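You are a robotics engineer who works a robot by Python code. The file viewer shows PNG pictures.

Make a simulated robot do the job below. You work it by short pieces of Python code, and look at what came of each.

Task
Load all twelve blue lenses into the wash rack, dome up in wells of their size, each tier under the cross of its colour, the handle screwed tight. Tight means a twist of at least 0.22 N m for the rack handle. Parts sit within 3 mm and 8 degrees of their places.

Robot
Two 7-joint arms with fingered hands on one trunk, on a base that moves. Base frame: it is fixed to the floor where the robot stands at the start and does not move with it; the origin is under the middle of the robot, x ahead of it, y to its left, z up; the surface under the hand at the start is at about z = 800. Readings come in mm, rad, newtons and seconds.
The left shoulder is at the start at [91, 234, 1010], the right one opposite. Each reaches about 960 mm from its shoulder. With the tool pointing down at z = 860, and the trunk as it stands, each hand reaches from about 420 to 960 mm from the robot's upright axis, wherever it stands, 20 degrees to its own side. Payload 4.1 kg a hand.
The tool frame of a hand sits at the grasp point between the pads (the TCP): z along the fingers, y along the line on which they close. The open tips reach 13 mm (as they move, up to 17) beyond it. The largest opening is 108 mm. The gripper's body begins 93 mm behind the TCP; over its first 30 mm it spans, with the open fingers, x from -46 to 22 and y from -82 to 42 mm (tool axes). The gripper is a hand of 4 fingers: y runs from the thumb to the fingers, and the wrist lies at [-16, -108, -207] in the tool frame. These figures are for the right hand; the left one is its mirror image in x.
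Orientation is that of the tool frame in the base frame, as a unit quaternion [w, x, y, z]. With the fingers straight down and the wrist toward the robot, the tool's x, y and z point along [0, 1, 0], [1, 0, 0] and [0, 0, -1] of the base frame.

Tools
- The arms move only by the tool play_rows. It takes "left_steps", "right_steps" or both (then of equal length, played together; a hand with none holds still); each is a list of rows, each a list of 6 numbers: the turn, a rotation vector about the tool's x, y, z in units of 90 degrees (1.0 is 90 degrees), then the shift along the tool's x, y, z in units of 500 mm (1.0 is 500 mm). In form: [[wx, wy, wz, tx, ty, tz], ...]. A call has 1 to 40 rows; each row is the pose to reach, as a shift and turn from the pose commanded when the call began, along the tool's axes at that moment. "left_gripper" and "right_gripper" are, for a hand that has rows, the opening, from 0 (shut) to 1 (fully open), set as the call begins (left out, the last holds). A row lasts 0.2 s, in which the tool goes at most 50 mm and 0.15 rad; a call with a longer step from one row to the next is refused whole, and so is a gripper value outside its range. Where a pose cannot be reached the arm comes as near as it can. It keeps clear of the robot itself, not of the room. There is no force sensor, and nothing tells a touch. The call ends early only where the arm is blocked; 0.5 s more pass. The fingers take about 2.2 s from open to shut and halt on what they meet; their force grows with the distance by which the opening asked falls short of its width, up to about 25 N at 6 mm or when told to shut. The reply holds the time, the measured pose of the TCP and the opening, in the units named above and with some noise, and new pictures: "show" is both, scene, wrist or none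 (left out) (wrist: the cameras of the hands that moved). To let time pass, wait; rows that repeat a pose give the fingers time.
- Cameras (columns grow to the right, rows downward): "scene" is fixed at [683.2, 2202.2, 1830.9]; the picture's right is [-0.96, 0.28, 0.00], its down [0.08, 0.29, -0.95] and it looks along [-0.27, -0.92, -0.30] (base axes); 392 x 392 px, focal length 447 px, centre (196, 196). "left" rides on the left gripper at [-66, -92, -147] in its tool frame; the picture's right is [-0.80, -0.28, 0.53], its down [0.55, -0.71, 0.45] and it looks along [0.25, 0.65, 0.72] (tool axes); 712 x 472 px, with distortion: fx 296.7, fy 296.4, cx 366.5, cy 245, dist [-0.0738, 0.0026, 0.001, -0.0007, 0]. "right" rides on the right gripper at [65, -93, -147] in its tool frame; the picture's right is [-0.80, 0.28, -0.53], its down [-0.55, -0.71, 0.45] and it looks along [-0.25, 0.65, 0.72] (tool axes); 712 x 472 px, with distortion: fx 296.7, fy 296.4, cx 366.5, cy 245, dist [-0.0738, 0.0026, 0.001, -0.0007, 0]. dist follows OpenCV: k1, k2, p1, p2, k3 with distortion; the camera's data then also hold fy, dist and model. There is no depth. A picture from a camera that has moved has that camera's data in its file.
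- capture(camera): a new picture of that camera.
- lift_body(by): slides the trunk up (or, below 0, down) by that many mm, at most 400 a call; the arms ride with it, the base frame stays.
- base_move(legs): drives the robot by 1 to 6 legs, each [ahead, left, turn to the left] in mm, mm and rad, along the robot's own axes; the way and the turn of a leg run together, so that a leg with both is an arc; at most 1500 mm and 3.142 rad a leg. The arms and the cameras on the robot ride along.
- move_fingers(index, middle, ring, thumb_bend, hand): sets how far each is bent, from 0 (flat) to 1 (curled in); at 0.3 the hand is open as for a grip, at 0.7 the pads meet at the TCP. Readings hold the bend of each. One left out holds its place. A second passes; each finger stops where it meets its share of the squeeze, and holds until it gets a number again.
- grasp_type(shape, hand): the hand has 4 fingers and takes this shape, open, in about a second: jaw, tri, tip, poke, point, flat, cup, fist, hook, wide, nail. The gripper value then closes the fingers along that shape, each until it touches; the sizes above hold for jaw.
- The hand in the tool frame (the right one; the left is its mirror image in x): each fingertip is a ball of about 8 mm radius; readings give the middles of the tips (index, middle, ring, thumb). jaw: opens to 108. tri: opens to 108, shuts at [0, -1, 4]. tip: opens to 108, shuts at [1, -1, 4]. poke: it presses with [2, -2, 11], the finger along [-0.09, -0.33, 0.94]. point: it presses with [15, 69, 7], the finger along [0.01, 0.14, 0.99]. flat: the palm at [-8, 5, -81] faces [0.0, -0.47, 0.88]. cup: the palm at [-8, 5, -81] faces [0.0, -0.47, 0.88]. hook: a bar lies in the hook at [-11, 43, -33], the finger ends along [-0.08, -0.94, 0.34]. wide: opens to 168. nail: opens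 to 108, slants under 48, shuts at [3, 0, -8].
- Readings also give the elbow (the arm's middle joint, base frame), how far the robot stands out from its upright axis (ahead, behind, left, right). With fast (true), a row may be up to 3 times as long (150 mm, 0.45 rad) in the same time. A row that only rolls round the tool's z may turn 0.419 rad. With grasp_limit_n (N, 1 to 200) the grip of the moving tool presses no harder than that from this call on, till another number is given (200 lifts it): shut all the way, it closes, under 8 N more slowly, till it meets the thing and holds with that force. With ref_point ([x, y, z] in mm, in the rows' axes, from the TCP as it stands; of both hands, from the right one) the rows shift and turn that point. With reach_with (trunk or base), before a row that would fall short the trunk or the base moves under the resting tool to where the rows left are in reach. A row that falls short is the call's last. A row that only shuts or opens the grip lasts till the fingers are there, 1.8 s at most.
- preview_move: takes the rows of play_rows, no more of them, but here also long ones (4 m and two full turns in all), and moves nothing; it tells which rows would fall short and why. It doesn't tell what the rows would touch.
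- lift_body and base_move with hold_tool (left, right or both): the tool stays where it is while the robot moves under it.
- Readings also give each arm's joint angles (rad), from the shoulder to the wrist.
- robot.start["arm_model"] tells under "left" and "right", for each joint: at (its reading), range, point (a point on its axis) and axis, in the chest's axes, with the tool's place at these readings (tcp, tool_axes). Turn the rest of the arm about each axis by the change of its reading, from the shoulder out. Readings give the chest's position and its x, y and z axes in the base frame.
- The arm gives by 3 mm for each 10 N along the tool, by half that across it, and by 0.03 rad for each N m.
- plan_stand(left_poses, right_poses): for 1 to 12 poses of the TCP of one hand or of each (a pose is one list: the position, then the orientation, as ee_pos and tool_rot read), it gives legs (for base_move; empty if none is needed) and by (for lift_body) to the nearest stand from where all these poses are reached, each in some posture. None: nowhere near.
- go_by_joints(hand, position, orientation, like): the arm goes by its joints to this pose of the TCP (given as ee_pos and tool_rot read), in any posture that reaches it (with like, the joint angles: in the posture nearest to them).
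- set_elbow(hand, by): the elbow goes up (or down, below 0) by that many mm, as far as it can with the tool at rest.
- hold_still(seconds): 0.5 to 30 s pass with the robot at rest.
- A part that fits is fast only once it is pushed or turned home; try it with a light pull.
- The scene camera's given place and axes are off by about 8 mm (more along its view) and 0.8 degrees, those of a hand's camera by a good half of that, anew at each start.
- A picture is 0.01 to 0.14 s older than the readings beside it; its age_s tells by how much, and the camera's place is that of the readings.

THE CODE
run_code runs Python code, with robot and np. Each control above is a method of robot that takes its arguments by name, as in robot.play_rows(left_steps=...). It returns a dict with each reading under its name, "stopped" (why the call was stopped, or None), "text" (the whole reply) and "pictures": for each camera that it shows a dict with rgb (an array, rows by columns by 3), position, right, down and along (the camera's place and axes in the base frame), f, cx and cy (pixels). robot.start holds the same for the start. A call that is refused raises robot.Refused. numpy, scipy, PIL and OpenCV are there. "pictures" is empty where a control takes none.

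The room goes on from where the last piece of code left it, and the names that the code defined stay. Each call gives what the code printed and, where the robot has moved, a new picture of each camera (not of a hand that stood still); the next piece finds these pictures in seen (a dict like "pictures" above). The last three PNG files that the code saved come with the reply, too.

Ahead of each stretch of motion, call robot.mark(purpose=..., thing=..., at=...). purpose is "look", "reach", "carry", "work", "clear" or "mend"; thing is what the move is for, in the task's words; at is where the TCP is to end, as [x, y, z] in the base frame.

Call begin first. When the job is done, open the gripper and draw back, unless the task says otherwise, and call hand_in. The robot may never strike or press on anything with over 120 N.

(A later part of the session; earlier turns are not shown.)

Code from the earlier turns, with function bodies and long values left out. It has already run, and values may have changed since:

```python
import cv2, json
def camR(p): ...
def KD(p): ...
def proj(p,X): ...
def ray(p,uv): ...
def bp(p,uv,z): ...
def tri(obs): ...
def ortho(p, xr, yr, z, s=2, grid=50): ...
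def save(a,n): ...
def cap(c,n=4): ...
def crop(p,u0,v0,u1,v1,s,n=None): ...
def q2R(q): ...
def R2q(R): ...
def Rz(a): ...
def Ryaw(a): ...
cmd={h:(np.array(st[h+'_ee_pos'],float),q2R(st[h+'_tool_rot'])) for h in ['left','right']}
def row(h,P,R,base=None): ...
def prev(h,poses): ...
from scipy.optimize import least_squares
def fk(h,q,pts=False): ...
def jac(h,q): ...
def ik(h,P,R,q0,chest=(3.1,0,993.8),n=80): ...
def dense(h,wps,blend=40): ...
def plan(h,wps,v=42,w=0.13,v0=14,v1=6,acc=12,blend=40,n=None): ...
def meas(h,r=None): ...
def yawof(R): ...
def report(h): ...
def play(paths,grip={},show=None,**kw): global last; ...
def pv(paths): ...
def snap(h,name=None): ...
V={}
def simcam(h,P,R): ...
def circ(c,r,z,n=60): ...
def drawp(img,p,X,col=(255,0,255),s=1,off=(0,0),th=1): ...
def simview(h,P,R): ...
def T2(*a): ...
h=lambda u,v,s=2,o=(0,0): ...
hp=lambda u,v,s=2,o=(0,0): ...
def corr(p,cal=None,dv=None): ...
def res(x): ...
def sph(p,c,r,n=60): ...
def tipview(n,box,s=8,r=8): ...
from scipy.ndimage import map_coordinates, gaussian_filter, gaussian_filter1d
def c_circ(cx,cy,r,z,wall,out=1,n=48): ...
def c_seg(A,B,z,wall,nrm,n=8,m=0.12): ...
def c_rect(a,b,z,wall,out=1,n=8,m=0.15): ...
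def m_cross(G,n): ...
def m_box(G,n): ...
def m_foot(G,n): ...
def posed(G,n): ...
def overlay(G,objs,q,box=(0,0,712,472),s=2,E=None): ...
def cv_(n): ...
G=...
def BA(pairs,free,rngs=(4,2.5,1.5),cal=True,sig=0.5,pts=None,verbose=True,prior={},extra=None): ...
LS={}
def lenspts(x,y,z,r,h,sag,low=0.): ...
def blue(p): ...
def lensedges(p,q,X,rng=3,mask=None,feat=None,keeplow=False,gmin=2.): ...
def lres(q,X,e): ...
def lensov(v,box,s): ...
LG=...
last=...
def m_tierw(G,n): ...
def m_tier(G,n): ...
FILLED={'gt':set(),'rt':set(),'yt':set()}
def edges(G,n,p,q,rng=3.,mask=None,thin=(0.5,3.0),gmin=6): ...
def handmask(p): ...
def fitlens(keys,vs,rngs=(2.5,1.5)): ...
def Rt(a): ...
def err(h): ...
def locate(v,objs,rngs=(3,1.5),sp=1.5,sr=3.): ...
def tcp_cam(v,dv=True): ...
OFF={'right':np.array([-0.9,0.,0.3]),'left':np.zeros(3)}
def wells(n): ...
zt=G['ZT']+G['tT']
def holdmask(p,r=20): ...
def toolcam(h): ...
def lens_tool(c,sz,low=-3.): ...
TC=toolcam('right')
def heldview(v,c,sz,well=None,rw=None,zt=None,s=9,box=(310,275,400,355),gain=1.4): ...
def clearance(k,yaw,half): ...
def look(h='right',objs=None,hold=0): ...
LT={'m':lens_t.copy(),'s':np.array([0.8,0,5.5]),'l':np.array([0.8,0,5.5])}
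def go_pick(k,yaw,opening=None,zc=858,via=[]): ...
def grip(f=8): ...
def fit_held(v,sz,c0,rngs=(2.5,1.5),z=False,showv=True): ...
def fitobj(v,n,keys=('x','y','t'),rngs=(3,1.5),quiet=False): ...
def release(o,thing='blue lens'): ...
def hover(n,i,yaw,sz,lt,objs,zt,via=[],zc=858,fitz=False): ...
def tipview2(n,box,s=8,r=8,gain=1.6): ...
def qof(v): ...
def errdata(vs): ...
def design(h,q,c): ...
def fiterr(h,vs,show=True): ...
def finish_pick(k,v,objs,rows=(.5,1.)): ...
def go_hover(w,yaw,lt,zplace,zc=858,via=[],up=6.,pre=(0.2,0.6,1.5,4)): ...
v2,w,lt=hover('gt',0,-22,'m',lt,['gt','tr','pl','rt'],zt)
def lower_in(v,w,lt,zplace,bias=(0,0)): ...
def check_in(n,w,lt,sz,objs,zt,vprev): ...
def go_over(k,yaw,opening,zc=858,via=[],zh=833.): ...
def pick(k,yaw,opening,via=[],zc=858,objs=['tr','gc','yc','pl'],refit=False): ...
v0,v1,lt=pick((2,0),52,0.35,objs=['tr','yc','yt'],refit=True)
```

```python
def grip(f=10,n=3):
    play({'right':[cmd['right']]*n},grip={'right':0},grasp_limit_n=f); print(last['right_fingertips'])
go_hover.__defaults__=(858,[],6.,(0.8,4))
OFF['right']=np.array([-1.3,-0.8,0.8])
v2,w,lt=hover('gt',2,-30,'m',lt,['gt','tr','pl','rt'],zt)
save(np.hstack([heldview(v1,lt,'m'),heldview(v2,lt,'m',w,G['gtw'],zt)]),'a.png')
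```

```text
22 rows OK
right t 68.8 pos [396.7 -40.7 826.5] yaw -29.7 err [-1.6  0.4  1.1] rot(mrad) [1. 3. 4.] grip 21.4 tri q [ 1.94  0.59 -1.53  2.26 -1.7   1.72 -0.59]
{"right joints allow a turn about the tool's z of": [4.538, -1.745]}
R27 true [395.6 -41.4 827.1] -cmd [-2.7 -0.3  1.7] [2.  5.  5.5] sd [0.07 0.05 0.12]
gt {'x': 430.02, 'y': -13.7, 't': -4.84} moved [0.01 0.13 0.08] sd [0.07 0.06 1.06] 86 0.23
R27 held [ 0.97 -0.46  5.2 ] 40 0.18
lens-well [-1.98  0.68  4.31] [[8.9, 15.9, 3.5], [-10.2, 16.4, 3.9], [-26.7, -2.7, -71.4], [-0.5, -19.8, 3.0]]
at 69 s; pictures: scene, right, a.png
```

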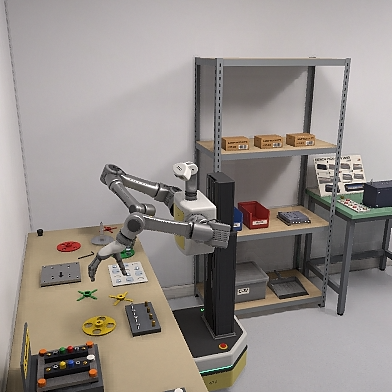

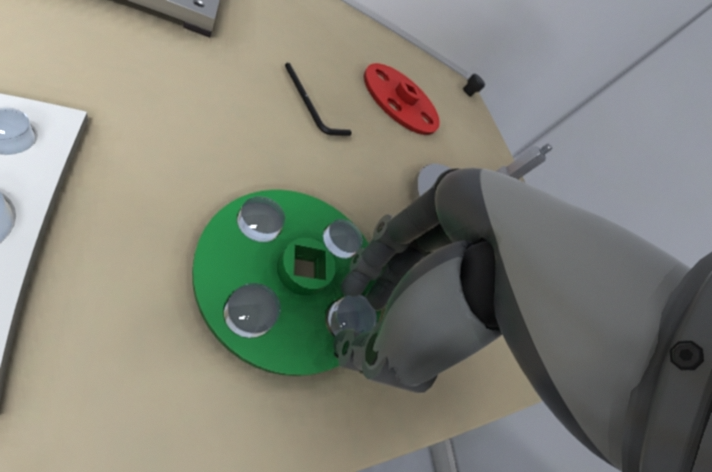

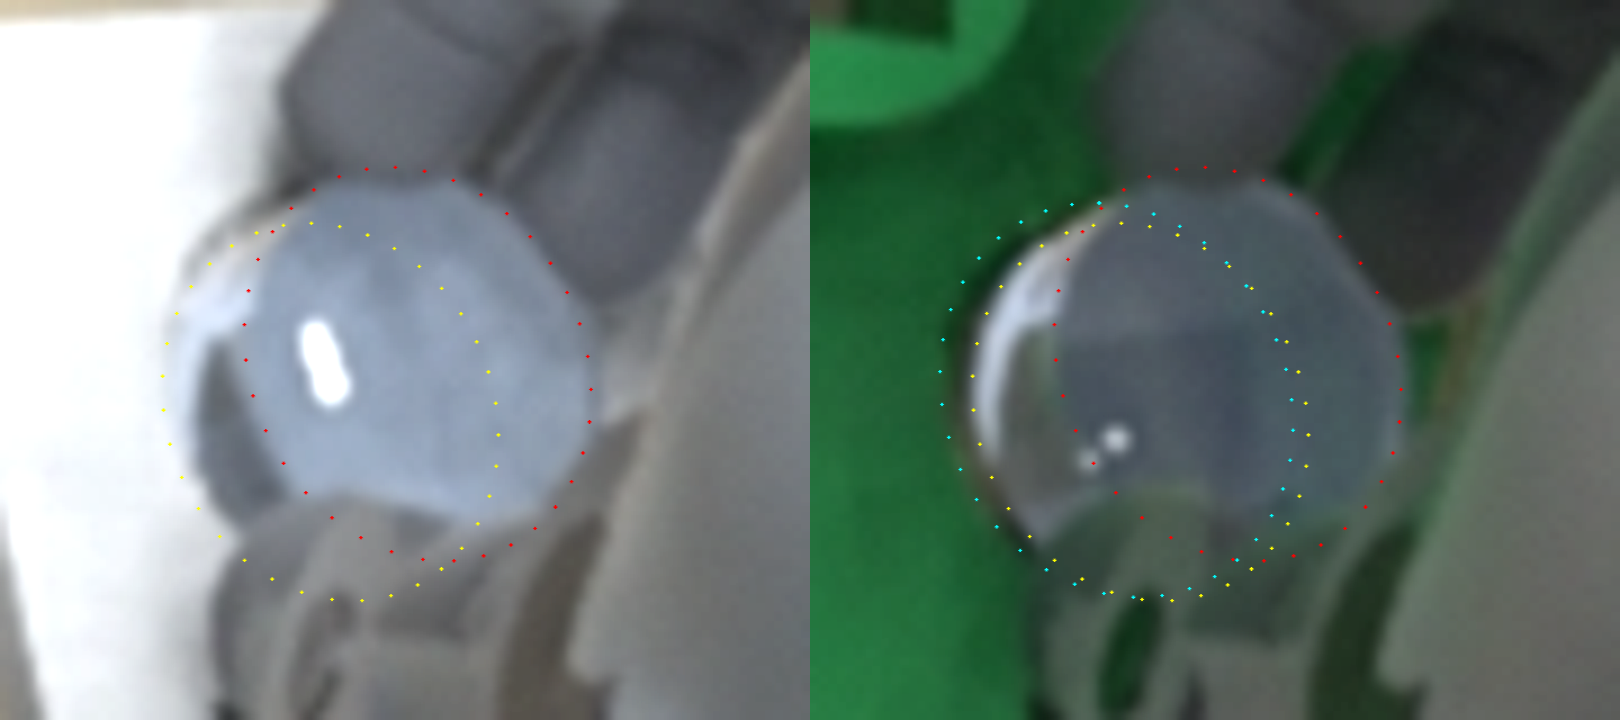

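```python
G['gt_t']=-5.05; w=wells('gt')[2]; lt=np.array([0.8,-0.3,5.2])
lower_in(v2,w,lt,819.8,bias=(-0.3,-0.2)); v3=check_in('gt',w,lt,'m',['gt','tr','pl','rt'],zt,v2)
```

```text
corr [ 1.52 -0.53  0.  ] -7.3
right t 70.1 pos [397.9 -41.5 820.7] yaw -29.7 err [-1.9  0.2  2.6] rot(mrad) [-1.  2.  4.] grip 21.0 tri q [ 1.93  0.58 -1.54  2.26 -1.71  1.71 -0.58]
{"right joints allow a turn about the tool's z of": [4.538, -1.745]}
R28 true [397.3 -41.8 820.4] -cmd [-2.5 -0.1  2.3] [0.2 4.3 4.6] sd [0.06 0.05 0.12]
lens-well [-0.07 -0.03 -2.41] [[9.5, 16.3, 4.8], [-10.2, 16.4, 3.9], [-26.7, -2.7, -71.4], [-0.5, -19.8, 3.0]]
at 70 s; pictures: scene, right, a.png
```

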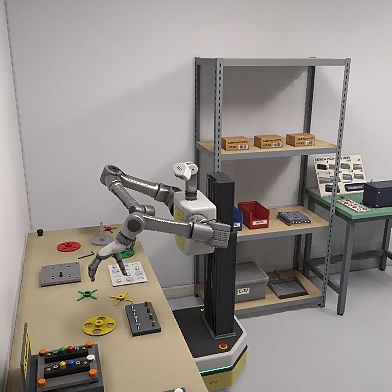

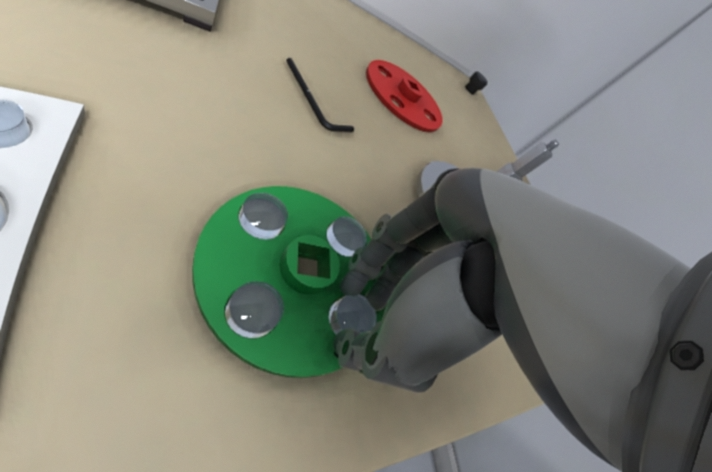

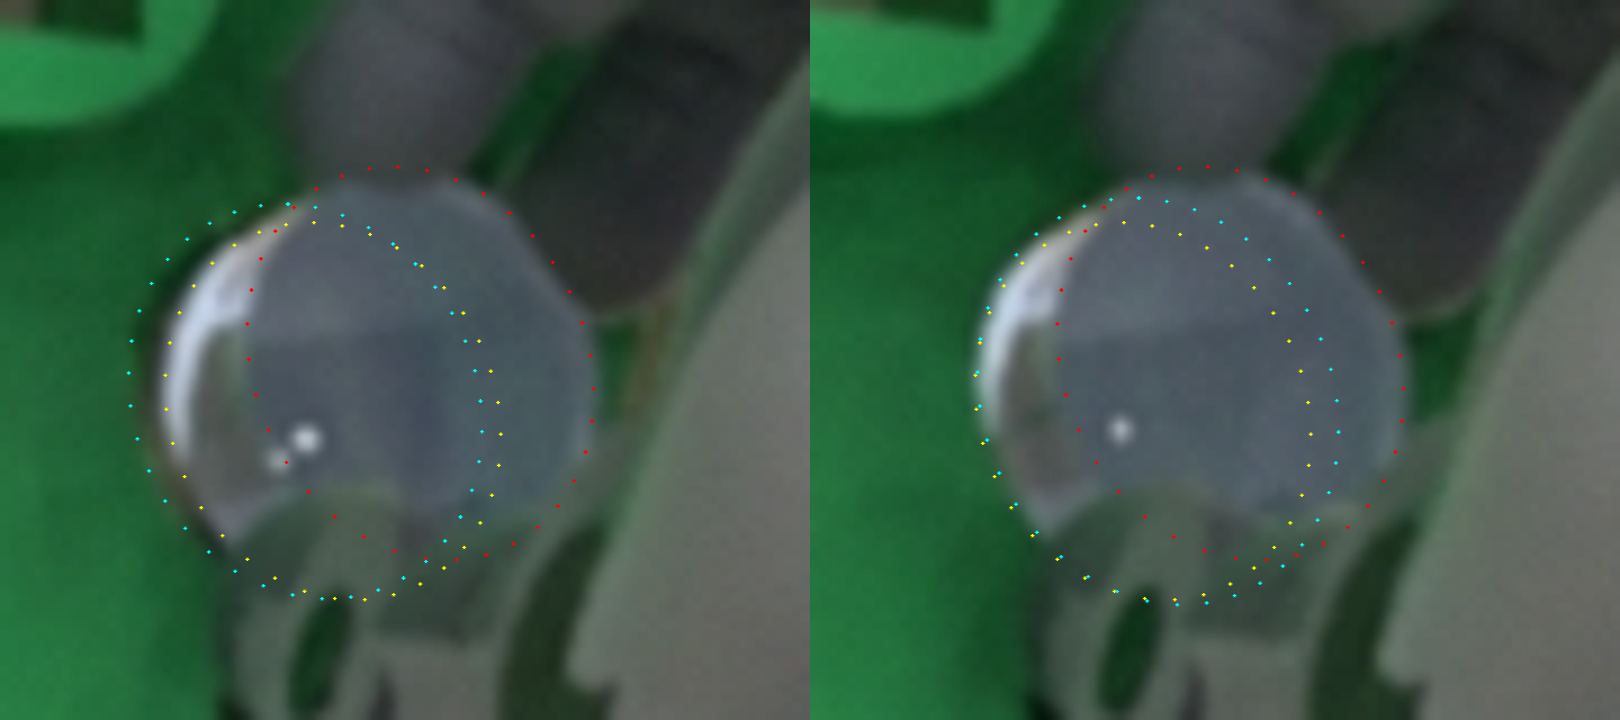

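```python
release(0.32); FILLED['gt'].add(2); v=look(objs=['gt','tr','pl','rt']); print(last['right_fingertips'])
PG=dict(x=518.4,y=-205.8,t=-16.,a=[10.,8.,6.],z=[810.6,842.,874.,906.],rs=4.,zs=917.)
def postlines(PG):
    L=[]; c=np.array([PG['x'],PG['y'],0]); Rr=Rz(PG['t'])
    for i in range(3):
        a=PG['a'][i]; sq=np.array([[a,a,0],[-a,a,0],[-a,-a,0],[a,-a,0],[a,a,0]])@Rr.T+c
        L.append(sq+[0,0,PG['z'][i+1]])
        for s_ in sq[:4]: L.append(np.array([s_+[0,0,PG['z'][i]],s_+[0,0,PG['z'][i+1]]]))
    L.append(circ(c,PG['rs'],PG['zs'],20)); return L
def postview(v,PG,half=36,s=8,zc=870,gain=1.3,draw=True):
    q=cv_(v); c=proj(q,[PG['x'],PG['y'],zc])[0]; box=(int(c[0]-half),int(c[1]-half),int(c[0]+half),int(c[1]+half))
    img=np.clip(crop(V[v],*box,s)*gain,0,255).astype(np.uint8)
    if draw:
        for L in postlines(PG):
            X=np.vstack([np.linspace(L[i],L[i+1],max(2,int(np.linalg.norm(L[i+1]-L[i])/2))) for i in range(len(L)-1)])
            for u in (proj(q,X)-box[:2]+.5)*s-.5: cv2.circle(img,tuple(np.round(u*16).astype(int)),12,(255,0,0),-1,cv2.LINE_AA,4)
    return img
save(np.vstack([np.hstack([postview('R0',PG,24,12,draw=d),postview('R1',PG,draw=d),postview(v,PG,zc=892,draw=d)]) for d in(0,1)]),'a.png')
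```

```text
right t 71.6 pos [397.7 -41.4 820.6] yaw -29.7 err [-2.1  0.3  2.5] rot(mrad) [1. 3. 4.] grip 39.3 tri q [ 1.93  0.58 -1.54  2.26 -1.71  1.71 -0.58]
{"right joints allow a turn about the tool's z of": [4.538, -1.745]}
R29 true [397.2 -41.7 820.1] -cmd [-2.6 -0.1  2. ] [0.7 4.8 5.1] sd [0.06 0.05 0.12]
[[9.3, 28.6, 4.1], [-9.0, 23.7, 3.8], [-27.4, -7.4, -59.8], [-1.6, -28.4, 3.6]]
at 72 s; pictures: scene, right, a.png
```

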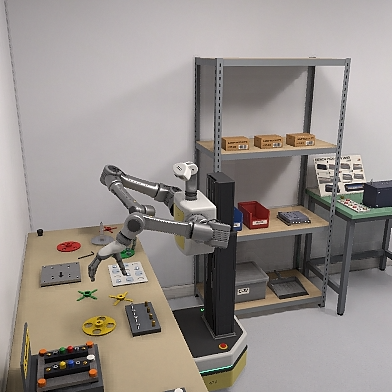

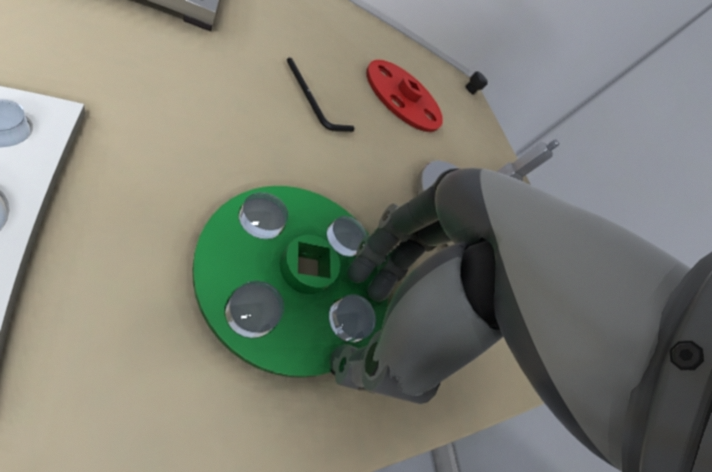

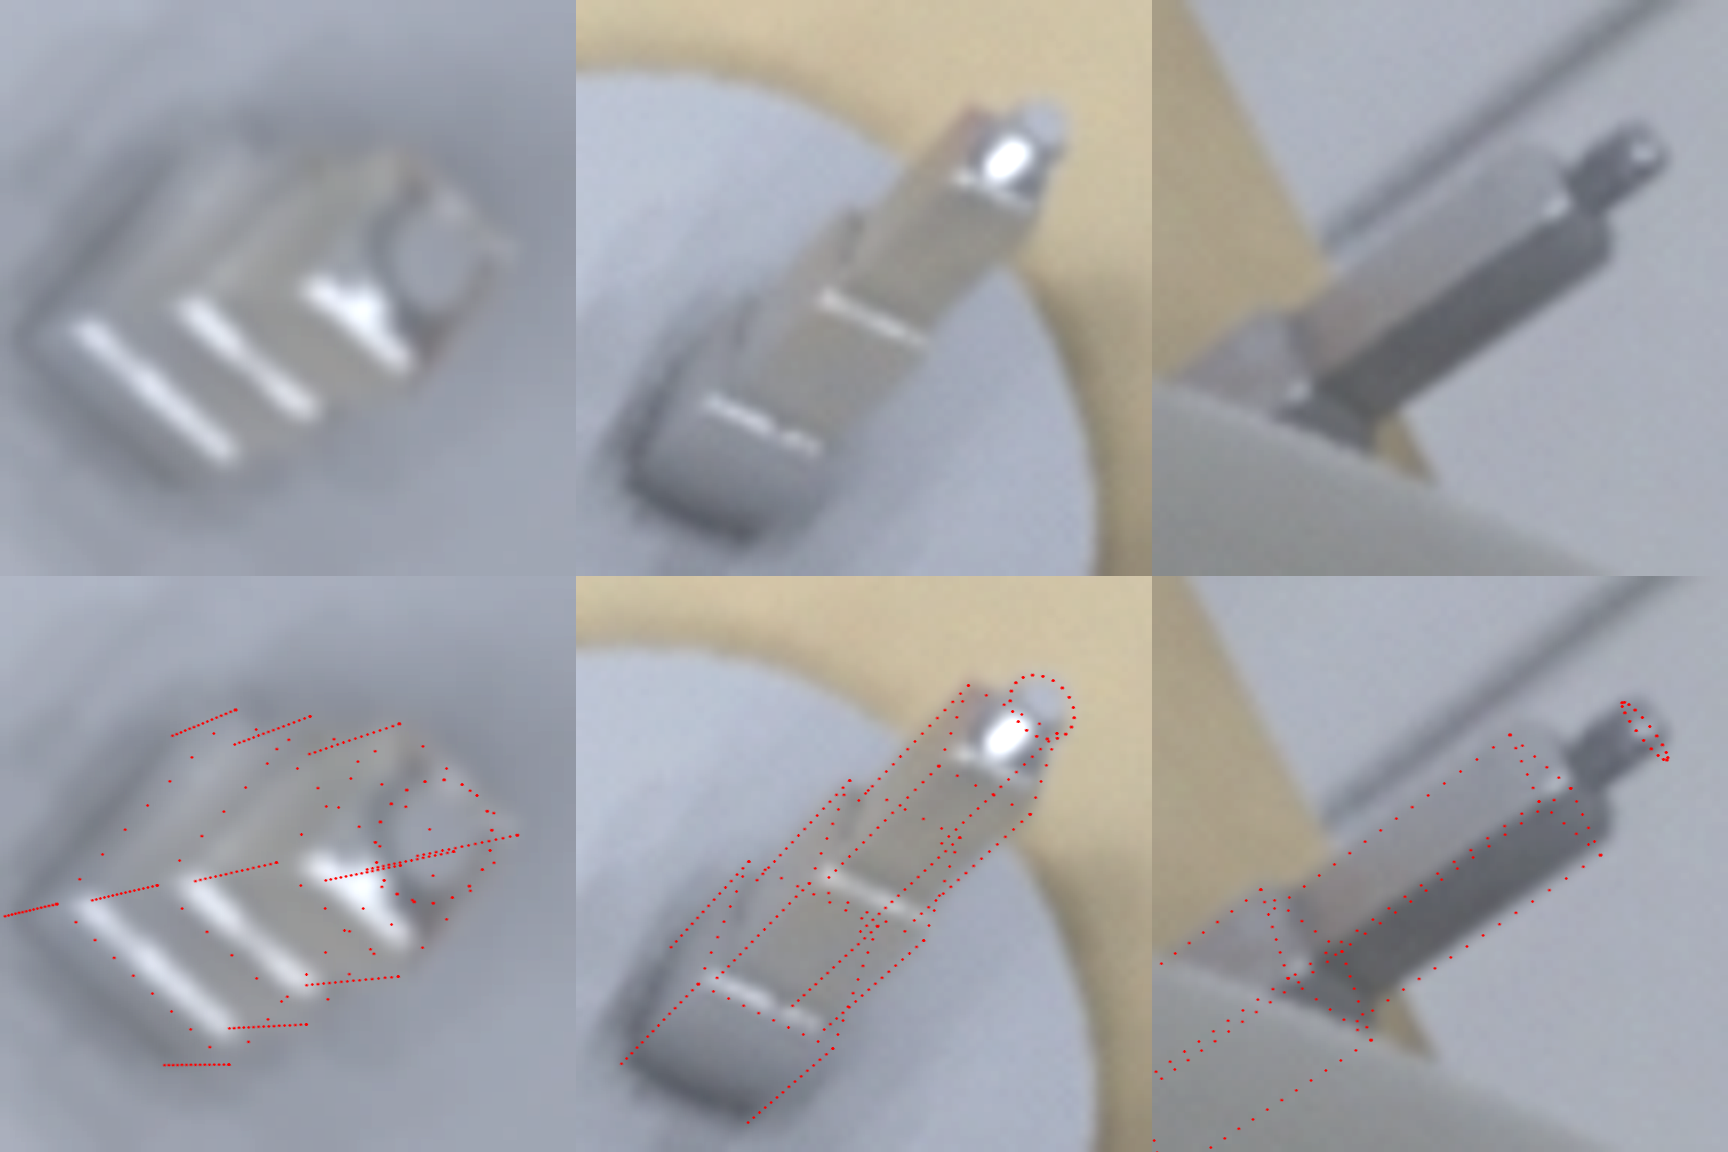

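```python
def ridge(v,PG,i,dz=1.0,da=-1.3,span=0.75):
    q=cv_(v); g=gaussian_filter(V[v]['rgb'].astype(float).mean(2),0.5); Rr=Rz(PG['t']); c=np.array([PG['x'],PG['y'],PG['z'][i+1]+dz]); a=PG['a'][i]+da
    out=[]
    for s_ in np.linspace(-a*span,a*span,9):
        o=np.linspace(-3,3,61); X=np.c_[-a+o,o*0+s_,o*0]@Rr.T+c; uv=proj(q,X); pr=map_coordinates(g,[uv[:,1],uv[:,0]],order=3)
        pr=pr-np.percentile(pr,30); k_=pr.argmax(); m=(pr>0.5*pr[k_])&(np.abs(o-o[k_])<1.8); out.append((s_,np.sum(o[m]*pr[m])/pr[m].sum()))
    out=np.array(out); sl,ic=np.polyfit(out[:,0],out[:,1],1); print(v,i,'angle %.1f'%(PG['t']-np.degrees(np.arctan(sl))),'offset %.2f'%ic,np.round(out[:,1],1))
for v_ in('R0','R1'):
    for i in(0,1): ridge(v_,PG,i)
def vedges(v,PG,i,zr):
    q=cv_(v); g=V[v]['rgb'].astype(float); c=np.array([PG['x'],PG['y'],0]); d=c-q['position']; d[2]=0; D=np.linalg.norm(d); d/=D; e=np.array([-d[1],d[0],0])
    o=np.arange(-16,16,.1); pr=0
    for z in np.linspace(*zr,12):
        uv=proj(q,c+np.outer(o,e)+[0,0,z]); pr=pr+np.stack([map_coordinates(g[:,:,k_],[uv[:,1],uv[:,0]],order=3) for k_ in range(3)],1)/12
    gr=np.linalg.norm(gaussian_filter1d(pr,4,axis=0,order=1),axis=1); pk=[j for j in range(1,len(o)-1) if gr[j]>gr[j-1] and gr[j]>=gr[j+1] and gr[j]>0.25]
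    a=PG['a'][i]; sq=np.array([[a,a,0],[-a,a,0],[-a,-a,0],[a,-a,0]])@Rz(PG['t']).T
    print(v,i,'view az %.1f'%np.degrees(np.arctan2(d[1],d[0])),[(round(o[j],2),round(gr[j],1)) for j in pk],'model',np.round(np.sort(sq@e*D/(D+sq@d)),2))
for v_ in('R27','R28','R29'): vedges(v_,PG,2,(886,902)); vedges(v_,PG,2,(911,914))
vedges('R1',PG,2,(890,900))
```

```text
R0 0 angle -14.5 offset 0.26 [0.4 0.4 0.3 0.3 0.2 0.3 0.2 0.1 0.1]
R0 1 angle -14.7 offset 0.34 [0.5 0.4 0.4 0.4 0.3 0.2 0.3 0.2 0.3]
R1 0 angle -14.4 offset -0.06 [ 0.2  0.2  0.1 -0.4 -0.3 -0.  -0.1 -0.1 -0.2]
R1 1 angle -13.2 offset 0.49 [0.8 0.8 0.6 0.6 0.4 0.4 0.4 0.3 0.3]
R27 2 view az -57.9 [(np.float64(-8.1), np.float64(4.8)), (np.float64(0.1), np.float64(2.6)), (np.float64(8.3), np.float64(0.7)), (np.float64(10.9), np.float64(1.2)), (np.float64(14.3), np.float64(1.4))] model [-8.49 -0.45  0.47  8.46]
R27 2 view az -57.9 [(np.float64(-3.3), np.float64(5.0)), (np.float64(-1.0), np.float64(0.8)), (np.float64(1.0), np.float64(0.5)), (np.float64(3.5), np.float64(4.4)), (np.float64(10.5), np.float64(1.8)), (np.float64(14.5), np.float64(1.7))] model [-8.49 -0.45  0.47  8.46]
R28 2 view az -58.2 [(np.float64(-7.7), np.float64(4.9)), (np.float64(0.5), np.float64(2.9)), (np.float64(8.9), np.float64(1.2)), (np.float64(11.5), np.float64(1.8)), (np.float64(15.1), np.float64(1.6))] model [-8.49 -0.41  0.43  8.46]
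R28 2 view az -58.2 [(np.float64(-2.7), np.float64(5.1)), (np.float64(-0.4), np.float64(0.7)), (np.float64(1.2), np.float64(0.5)), (np.float64(4.0), np.float64(4.9)), (np.float64(11.5), np.float64(1.8)), (np.float64(15.0), np.float64(1.6))] model [-8.49 -0.41  0.43  8.46]
R29 2 view az -58.1 [(np.float64(-7.6), np.float64(4.6)), (np.float64(0.6), np.float64(2.7)), (np.float64(9.0), np.float64(1.0)), (np.float64(11.6), np.float64(1.6)), (np.float64(14.9), np.float64(1.5))] model [-8.49 -0.41  0.44  8.46]
R29 2 view az -58.1 [(np.float64(-2.7), np.float64(4.8)), (np.float64(-0.6), np.float64(0.6)), (np.float64(1.0), np.float64(0.3)), (np.float64(3.9), np.float64(4.2)), (np.float64(11.6), np.float64(1.7)), (np.float64(14.9), np.float64(1.5))] model [-8.49 -0.41  0.44  8.46]
R1 2 view az -37.3 [(np.float64(-14.3), np.float64(0.7)), (np.float64(-12.7), np.float64(0.5)), (np.float64(-7.9), np.float64(1.2)), (np.float64(1.6), np.float64(0.8)), (np.float64(4.0), np.float64(0.3)), (np.float64(7.9), np.float64(1.6)), (np.float64(10.6), np.float64(0.3)), (np.float64(12.4), np.float64(0.3))] model [-7.93 -3.26  3.57  7.62]
at 72 s; pictures: none, as the robot has not moved
```

```python
FILLED['gt'].add(2)
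PG.update(x=518.7,y=-205.6,t=-14.2,a=[9.9,7.9,5.9])
HT=np.array([1.1,0.,0]); R=Ryaw(-5.05); OFF['right']=np.array([-1.6,0.,1.3])
Pg=np.r_[np.array([G['gt_x'],G['gt_y']])-(R@HT)[:2],838]-OFF['right']; P0,R0_=cmd['right']
robot.mark(purpose='reach',thing='green tier',at=list(np.round(np.r_[Pg[:2],821.5],1)))
p=plan('right',[(np.r_[P0[:2],848],R0_),(np.r_[Pg[:2],850],R),(Pg,R)],v=22,w=0.14,v0=8,v1=2,acc=6,blend=14)
print(np.round([q[0] for q in p],1))
assert pv({'right':p}); play({'right':p}); v=look(objs=['gt','tr','pl','rt']); fitobj(v,'gt')
def seatview(vs,n,sz,zt,s=6,keys=range(4),half=34):
    rows=[]
    for v in vs:
        q=cv_(v); ims=[]
        for i in keys:
            w=wells(n)[i]; X=lenspts(*w,zt-0.5,*LG[sz],low=0.5); c=proj(q,np.r_[w,zt+5])[0]; c=np.clip(c,half,(712-half,472-half)); box=(int(c[0])-half,int(c[1])-half,int(c[0])+half,int(c[1])+half)
            img=np.clip(crop(V[v],*box,s)*1.4,0,255).astype(np.uint8)
            for XX,col in((X[0:72:2],(255,0,0) if n!='rt' else (255,255,0)),(circ(w,G[n+'w'],zt,36),(0,255,255))):
                for u in (proj(q,XX)-box[:2]+.5)*s-.5: cv2.circle(img,tuple(np.round(u*16).astype(int)),14,col,-1,cv2.LINE_AA,4)
            ims.append(img)
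        rows.append(np.hstack(ims))
    return np.vstack(rows)
G['gt_t']=-5.05
save(seatview(['R29',v],'gt','m',zt),'a.png')
```

```text
[[399.8 -41.7 825.9]
 [400.2 -41.4 838.7]
 [405.6 -36.7 847.4]
 [414.  -29.7 848.9]
 [422.  -22.9 849.4]
 [426.3 -19.2 848.8]
 [430.  -16.1 846. ]
 [431.5 -14.8 839.8]
 [431.5 -14.8 836.7]]
9 rows OK
right t 74.0 pos [431.  -16.4 838.3] yaw -4.9 err [-0.5 -1.6  1.6] rot(mrad) [-1.  4.  2.] grip 33.8 tri q [ 1.92  0.7  -1.5   2.25 -1.86  1.52 -1.07]
{"right joints allow a turn about the tool's z of": [5.061, -1.396]}
R30 true [429.6 -16.2 838. ] -cmd [-1.9 -1.4  1.3] [2.8 3.4 3. ] sd [0.08 0.05 0.13]
gt {'x': 430.18, 'y': -13.72, 't': -3.96} moved [ 0.17 -0.02  1.09] sd [0.07 0.06 0.93] 64 0.12
at 74 s; pictures: scene, right, a.png
```

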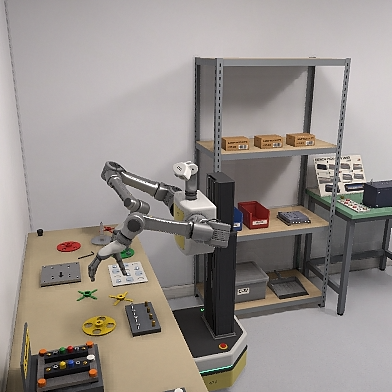

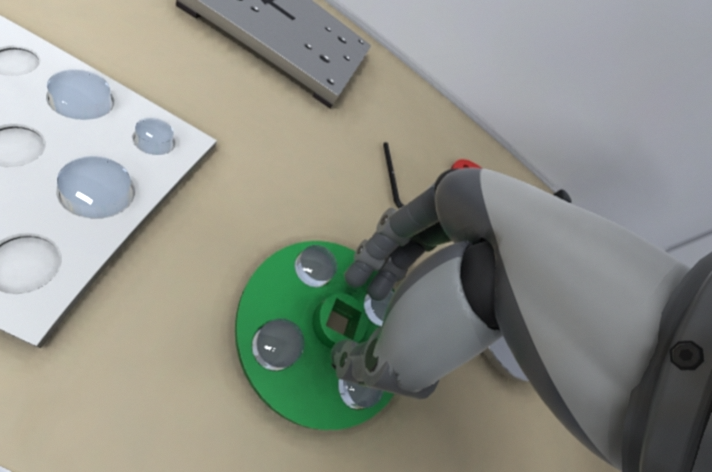

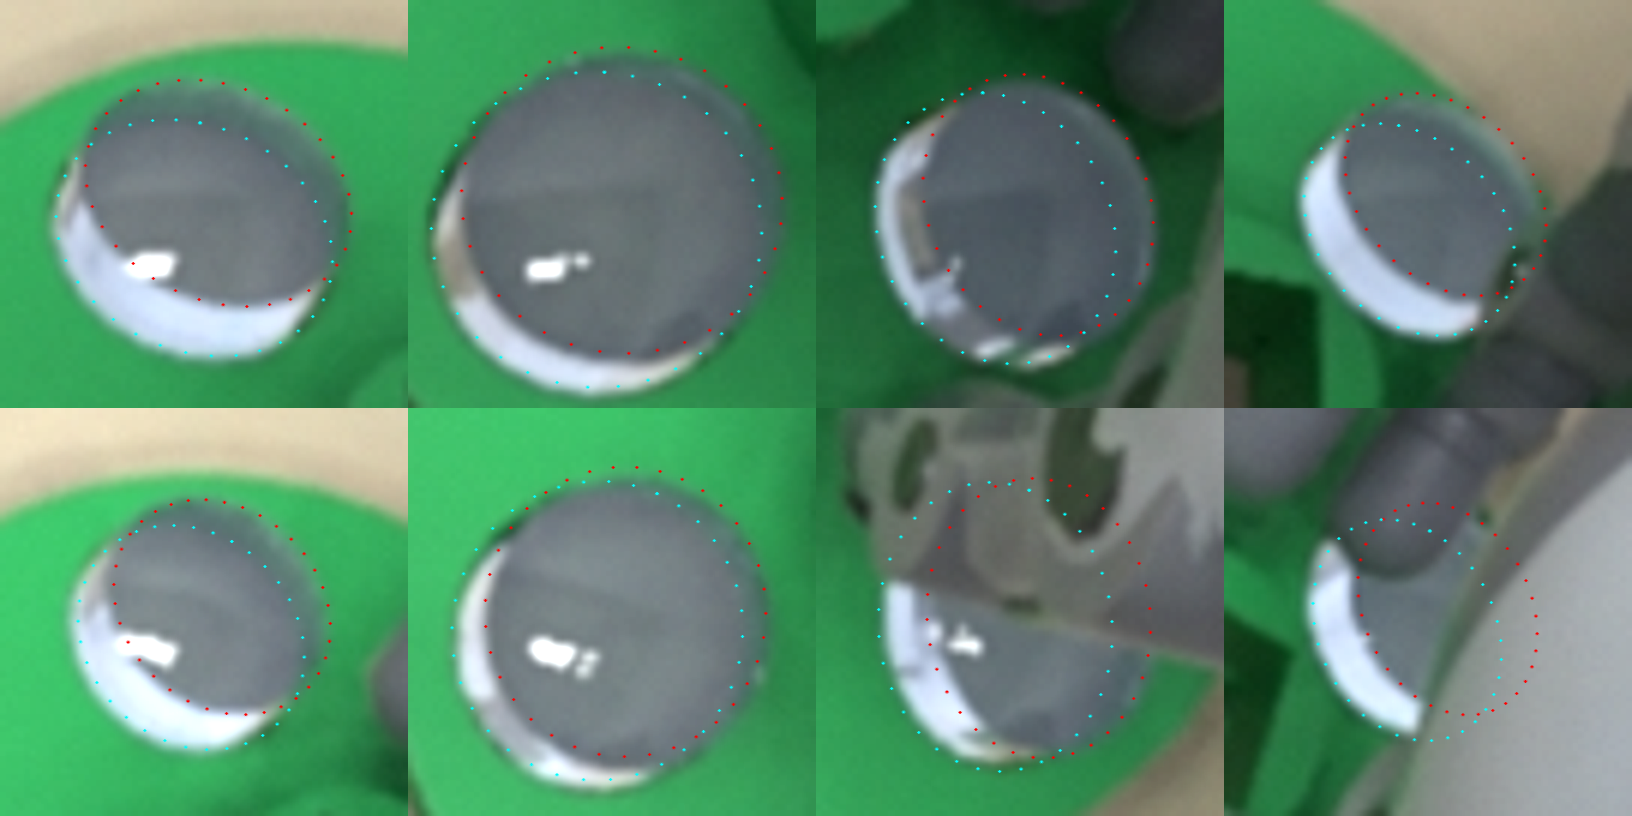

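```python
p=V[v]; P,R=cmd['right']; d=np.r_[np.array([G['gt_x'],G['gt_y']])-(p['Pt']+p['Rt']@HT)[:2],0]; dz=822.0-p['Pt'][2]; print(d,dz)
play({'right':[(P+d*a+[0,0,dz*f],R) for a,f in((.7,.03),(1,.1),(1,.3),(1,.6),(1,.85),(1,1))]},grip={'right':0.40})
v0=look(objs=['gt','tr','pl']); print(last['right_fingertips'])
p=V[v0]; c=(np.r_[G['gt_x'],G['gt_y'],G['ZT']]-p['Pt'])@p['Rt']; print(c)
assert np.linalg.norm(c[:2]-HT[:2])<2 and p['Pt'][2]<823.5
grip(16,4); v1=look(objs=['tr','pl']); fitobj(v1,'gt',('x','y'))
save(np.hstack([crop(V[u],240,220,440,440,4)*1.3 for u in(v0,v1)]),'a.png')
```

```text
[0.44678959 1.36205867 0.        ] -15.995275364396207
right t 75.4 pos [429.8 -14.3 823.3] yaw -4.9 err [-2.2 -0.9  2.6] rot(mrad) [2. 4. 2.] grip 40.3 tri q [ 1.9   0.67 -1.52  2.26 -1.9   1.52 -1.04]
{"right joints allow a turn about the tool's z of": [5.061, -1.396]}
R31 true [429.3 -13.7 822.3] -cmd [-2.7 -0.2  1.6] [3.1 5.4 4. ] sd [0.07 0.04 0.1 ]
[[9.2, 28.5, 5.9], [-8.9, 28.7, 4.8], [-27.6, -7.5, -59.3], [-1.8, -30.6, 2.6]]
[-0.02862628  1.00701143 22.59087619]
right t 77.3 pos [430.  -14.3 823.3] yaw -4.9 err [-2.  -0.9  2.6] rot(mrad) [2. 4. 2.] grip 24.4 tri q [ 1.9   0.67 -1.52  2.26 -1.9   1.52 -1.04]
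{"right joints allow a turn about the tool's z of": [5.061, -1.396]}
[[9.2, 18.3, 4.0], [-10.6, 20.8, 3.9], [-27.1, -6.1, -69.8], [-0.6, -22.4, 2.6]]
R32 true [429.8 -13.7 823.1] -cmd [-2.2 -0.3  2.4] [0.7 5.8 4.2] sd [0.35 0.19 0.45]
gt {'x': 429.54, 'y': -14.06} moved [-0.64 -0.34] sd [0.11 0.07] 49 0.18
at 77 s; pictures: scene, right, a.png
```

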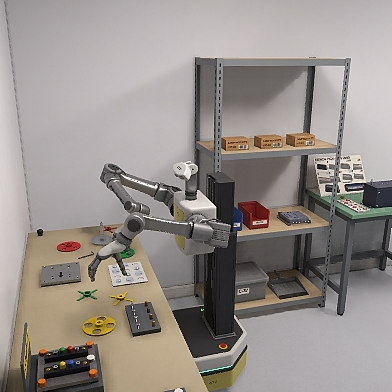

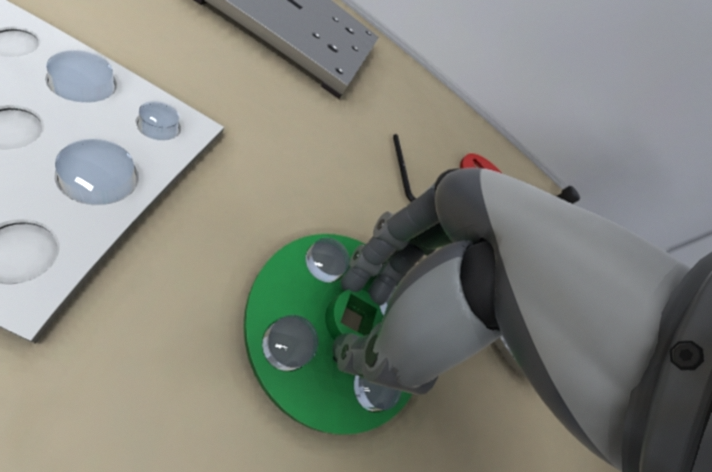

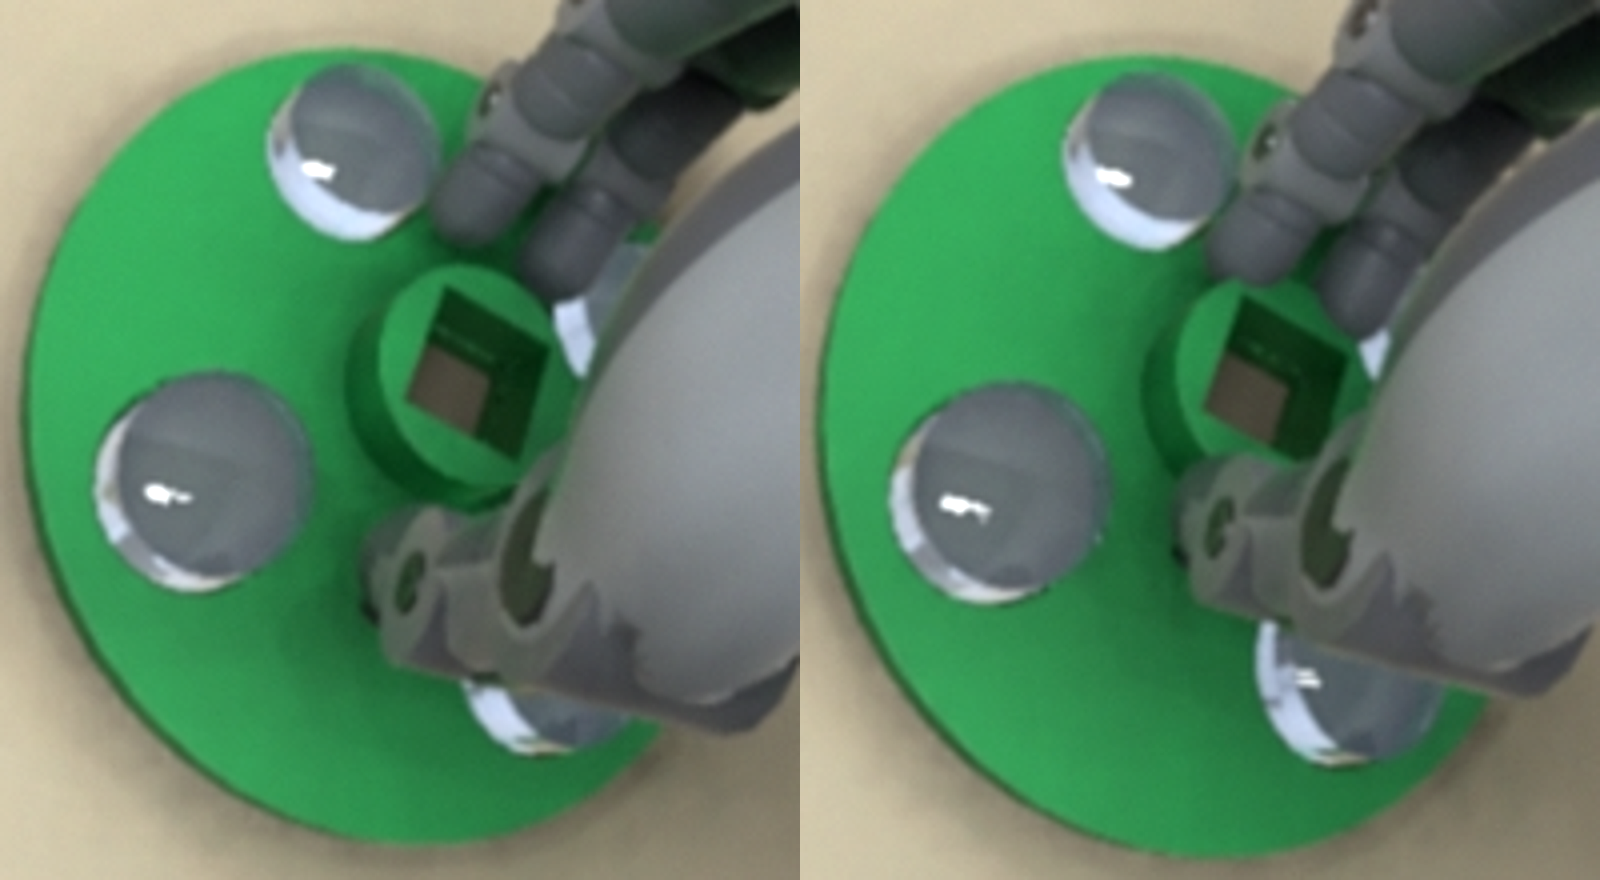

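```python
def fit_inhand(v,n,x0,rngs=(4,2.5,1.5),prior=None,quiet=False):
    # pose of part in the tool frame: x,y,z (its underside), rx,ry,t in degrees; tool z points down
    p=V[v]; T=toolcam(p['hand']); F=np.diag([1.,-1,-1]); q=dict(T); q['position']=F@T['position']
    for k_ in('right','down','along'): q[k_]=F@T[k_]
    g=dict(G); ks=[n+'_'+a for a in('x','y','z','rx','ry','t')]; x=np.array(x0,float); pr=np.array([5,5,2,3,3,5.]) if prior is None else np.array(prior)
    for rng in rngs:
        g.update(zip(ks,x)); ii,uv,nn=edges(g,n,p,q,rng)
        def f(y):
            g.update(zip(ks,y)); r=np.sum((proj(q,posed(g,n)[0][ii])-uv)*nn,1)/.35
            return np.r_[np.sign(r)*np.sqrt(np.log1p((r*1.5)**2))/1.5,(y-x0)/pr]
        s=least_squares(f,x); x=s.x
    sd=np.sqrt(np.diag(np.linalg.inv(s.jac.T@s.jac))); g.update(zip(ks,x))
    if not quiet: print(v,n,'in hand',np.round(x,2),'sd',np.round(sd,2),len(ii))
    p['inh']=(g,q,n); return x
FL=np.diag([1.,-1,-1])
def inh2T(x): return FL@x[:3], FL@cv2.Rodrigues(np.radians([x[3],x[4],0.]))[0]@Rz(x[5])
def world2inh(P,R,pos,t):
    c=FL@R.T@(np.array(pos)-P); M=FL@R.T@Rz(t); up=M[:,2]; rv=np.cross([0,0,1.],up); M2=cv2.Rodrigues(-rv)[0]@M
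    return np.r_[c,np.degrees(rv[:2]),np.degrees(np.arctan2(M2[1,0],M2[0,0]))]
def inhview(v,box=(230,220,450,450),s=4,gain=1.3):
    g,q,n=V[v]['inh']; q=dict(q); q['rgb']=V[v]['rgb']; return np.clip(overlay(g,[n],q,box,s)*gain,0,255)
def tiermask(v,x,n,sz):
    p=V[v]; T=toolcam(p['hand']); c,M=inh2T(x); m=handmask(p)
    for i in range(4):
        a=np.pi/4+i*np.pi/2; X=lenspts(G['wp']*np.cos(a),G['wp']*np.sin(a),G['tT'],LG[sz][0]+1.2,9.5,3)@M.T+c
        cv2.fillConvexPoly(m,cv2.convexHull(proj(T,X).astype(np.int32)),1)
    return m
xg0=world2inh(V[v1]['Pt'],V[v1]['Rt'],(G['gt_x'],G['gt_y'],G['ZT']),-5.05); print(np.round(xg0,2))
V[v1]['mask']=tiermask(v1,xg0,'gt','m'); xg1=fit_inhand(v1,'gt',xg0)
P,R=cmd['right']
robot.mark(purpose='carry',thing='green tier',at=[518,-206,833])
play({'right':[(P+[0,0,z],R) for z in(1,4,10,19,30)]}); v2=look(objs=['tr','pl']); print(last['right_fingertips'])
V[v2]['mask']=tiermask(v2,xg1,'gt','m'); xg2=fit_inhand(v2,'gt',xg1)
save(np.hstack([inhview(v1),inhview(v2)]),'a.png')
```

```text
[-3.400e-01  9.000e-02 -2.333e+01 -3.400e-01  1.000e-02 -9.024e+01]
R32 gt in hand [ -0.27   0.58 -22.52  -0.57   0.33 -88.99] sd [0.08 0.14 0.17 0.19 0.22 0.87] 50
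right t 78.8 pos [431.  -15.5 852.6] yaw -4.9 err [-1.  -2.1  1.9] rot(mrad) [2. 4. 2.] grip 25.1 tri q [ 1.94  0.72 -1.48  2.24 -1.83  1.53 -1.09]
{"right joints allow a turn about the tool's z of": [5.061, -1.396]}
R33 true [430.8 -14.7 852.6] -cmd [-1.1 -1.2  1.9] [1.  6.  3.7] sd [0.23 0.15 0.41]
[[9.2, 18.3, 4.0], [-8.9, 20.4, 4.4], [-26.6, -5.4, -71.2], [-0.6, -22.4, 2.6]]
R33 gt in hand [-3.000e-02  6.500e-01 -2.245e+01 -6.300e-01 -2.600e-01 -8.804e+01] sd [0.09 0.15 0.17 0.2  0.24 0.97] 47
at 79 s; pictures: scene, right, a.png
```

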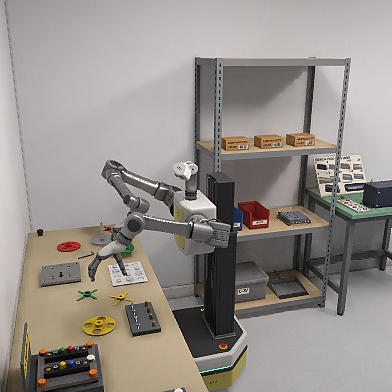

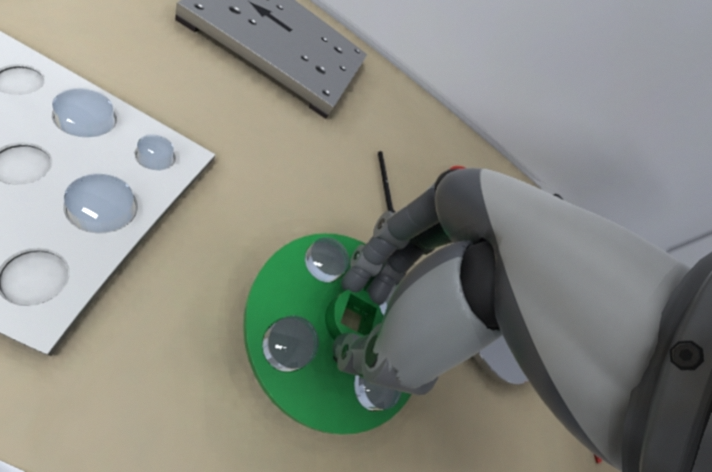

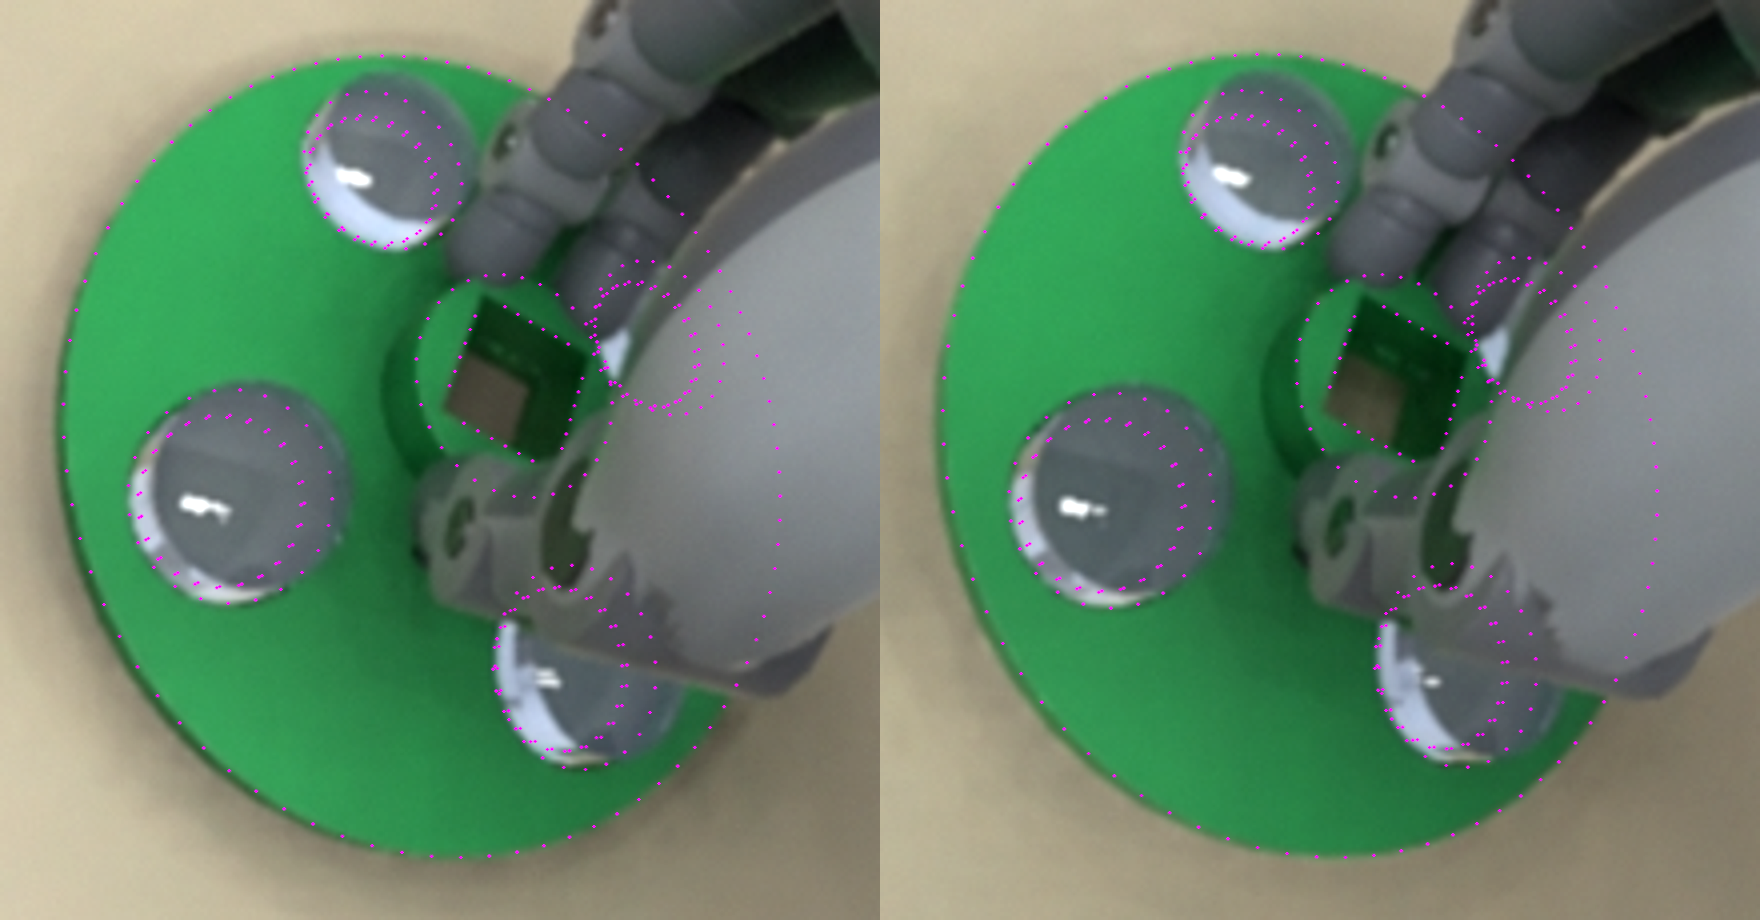

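```python
def notcol(p,n):
    a=p['rgb'].astype(float); s_=a.sum(2)+30
    f={'g':a[:,:,1]*2-a[:,:,0]-a[:,:,2],'r':a[:,:,0]*2-a[:,:,1]-a[:,:,2],'y':a[:,:,0]+a[:,:,1]-2*a[:,:,2]}[n[0]]
    return -200*f/s_
def lens_in_tier(v,q,c,M,n,sz,ids=range(4),mask=None,dz=-0.7):
    p=V[v]; out={}
    for i in ids:
        a=np.pi/4+i*np.pi/2; w0=G['wp']*np.array([np.cos(a),np.sin(a)]); x=w0.copy()
        mk=lambda x:lenspts(x[0],x[1],G['tT']+dz,*LG[sz],low=-dz)@M.T+c
        ok=True
        for rng in(3,2):
            e=lensedges(p,q,mk(x),rng,mask=handmask(p) if mask is None else mask,feat=notcol(p,n),gmin=6)
            if e is None or len(e[0])<20: ok=False;break
            s=least_squares(lambda y:lres(q,mk(y),e),x,loss='cauchy',f_scale=.3); x=s.x
        if ok:
            d=x-w0; out[i]=(round(d@w0/G['wp'],2),round((w0[0]*d[1]-w0[1]*d[0])/G['wp'],2),len(s.fun),round(np.median(np.abs(s.fun)),2))
    print(v,'radial, tangential:',{k_:tuple(map(float,t)) for k_,t in out.items()}); return out
for u in('R23','R27','R29','R30','R31'): lens_in_tier(u,cv_(u),np.array([430.05,-13.8,G['ZT']]),Rz(-5.05),'gt','m')
for u,x in((v1,xg1),(v2,xg2)):
    x=x.copy(); x[5]=-90.24; lens_in_tier(u,TC,*inh2T(x),'gt','m')
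```

```text
R23 radial, tangential: {1: (-0.12, 0.49, 21.0, 0.11)}
R27 radial, tangential: {0: (0.5, -0.17, 45.0, 0.16), 1: (0.08, 0.8, 45.0, 0.13)}
R29 radial, tangential: {0: (0.45, -0.12, 45.0, 0.11), 1: (-0.07, 0.58, 45.0, 0.13), 2: (0.46, 0.47, 28.0, 0.08)}
R30 radial, tangential: {0: (0.46, 0.3, 42.0, 0.11), 1: (-0.2, 1.16, 45.0, 0.15)}
R31 radial, tangential: {0: (0.65, 0.43, 37.0, 0.11), 1: (-0.36, 1.23, 45.0, 0.13)}
R32 radial, tangential: {0: (0.41, 0.86, 39.0, 0.18), 1: (-0.47, 1.3, 45.0, 0.15)}
R33 radial, tangential: {0: (0.49, 1.42, 42.0, 0.23), 1: (-0.55, 1.84, 45.0, 0.09)}
at 79 s; pictures: none, as the robot has not moved
```

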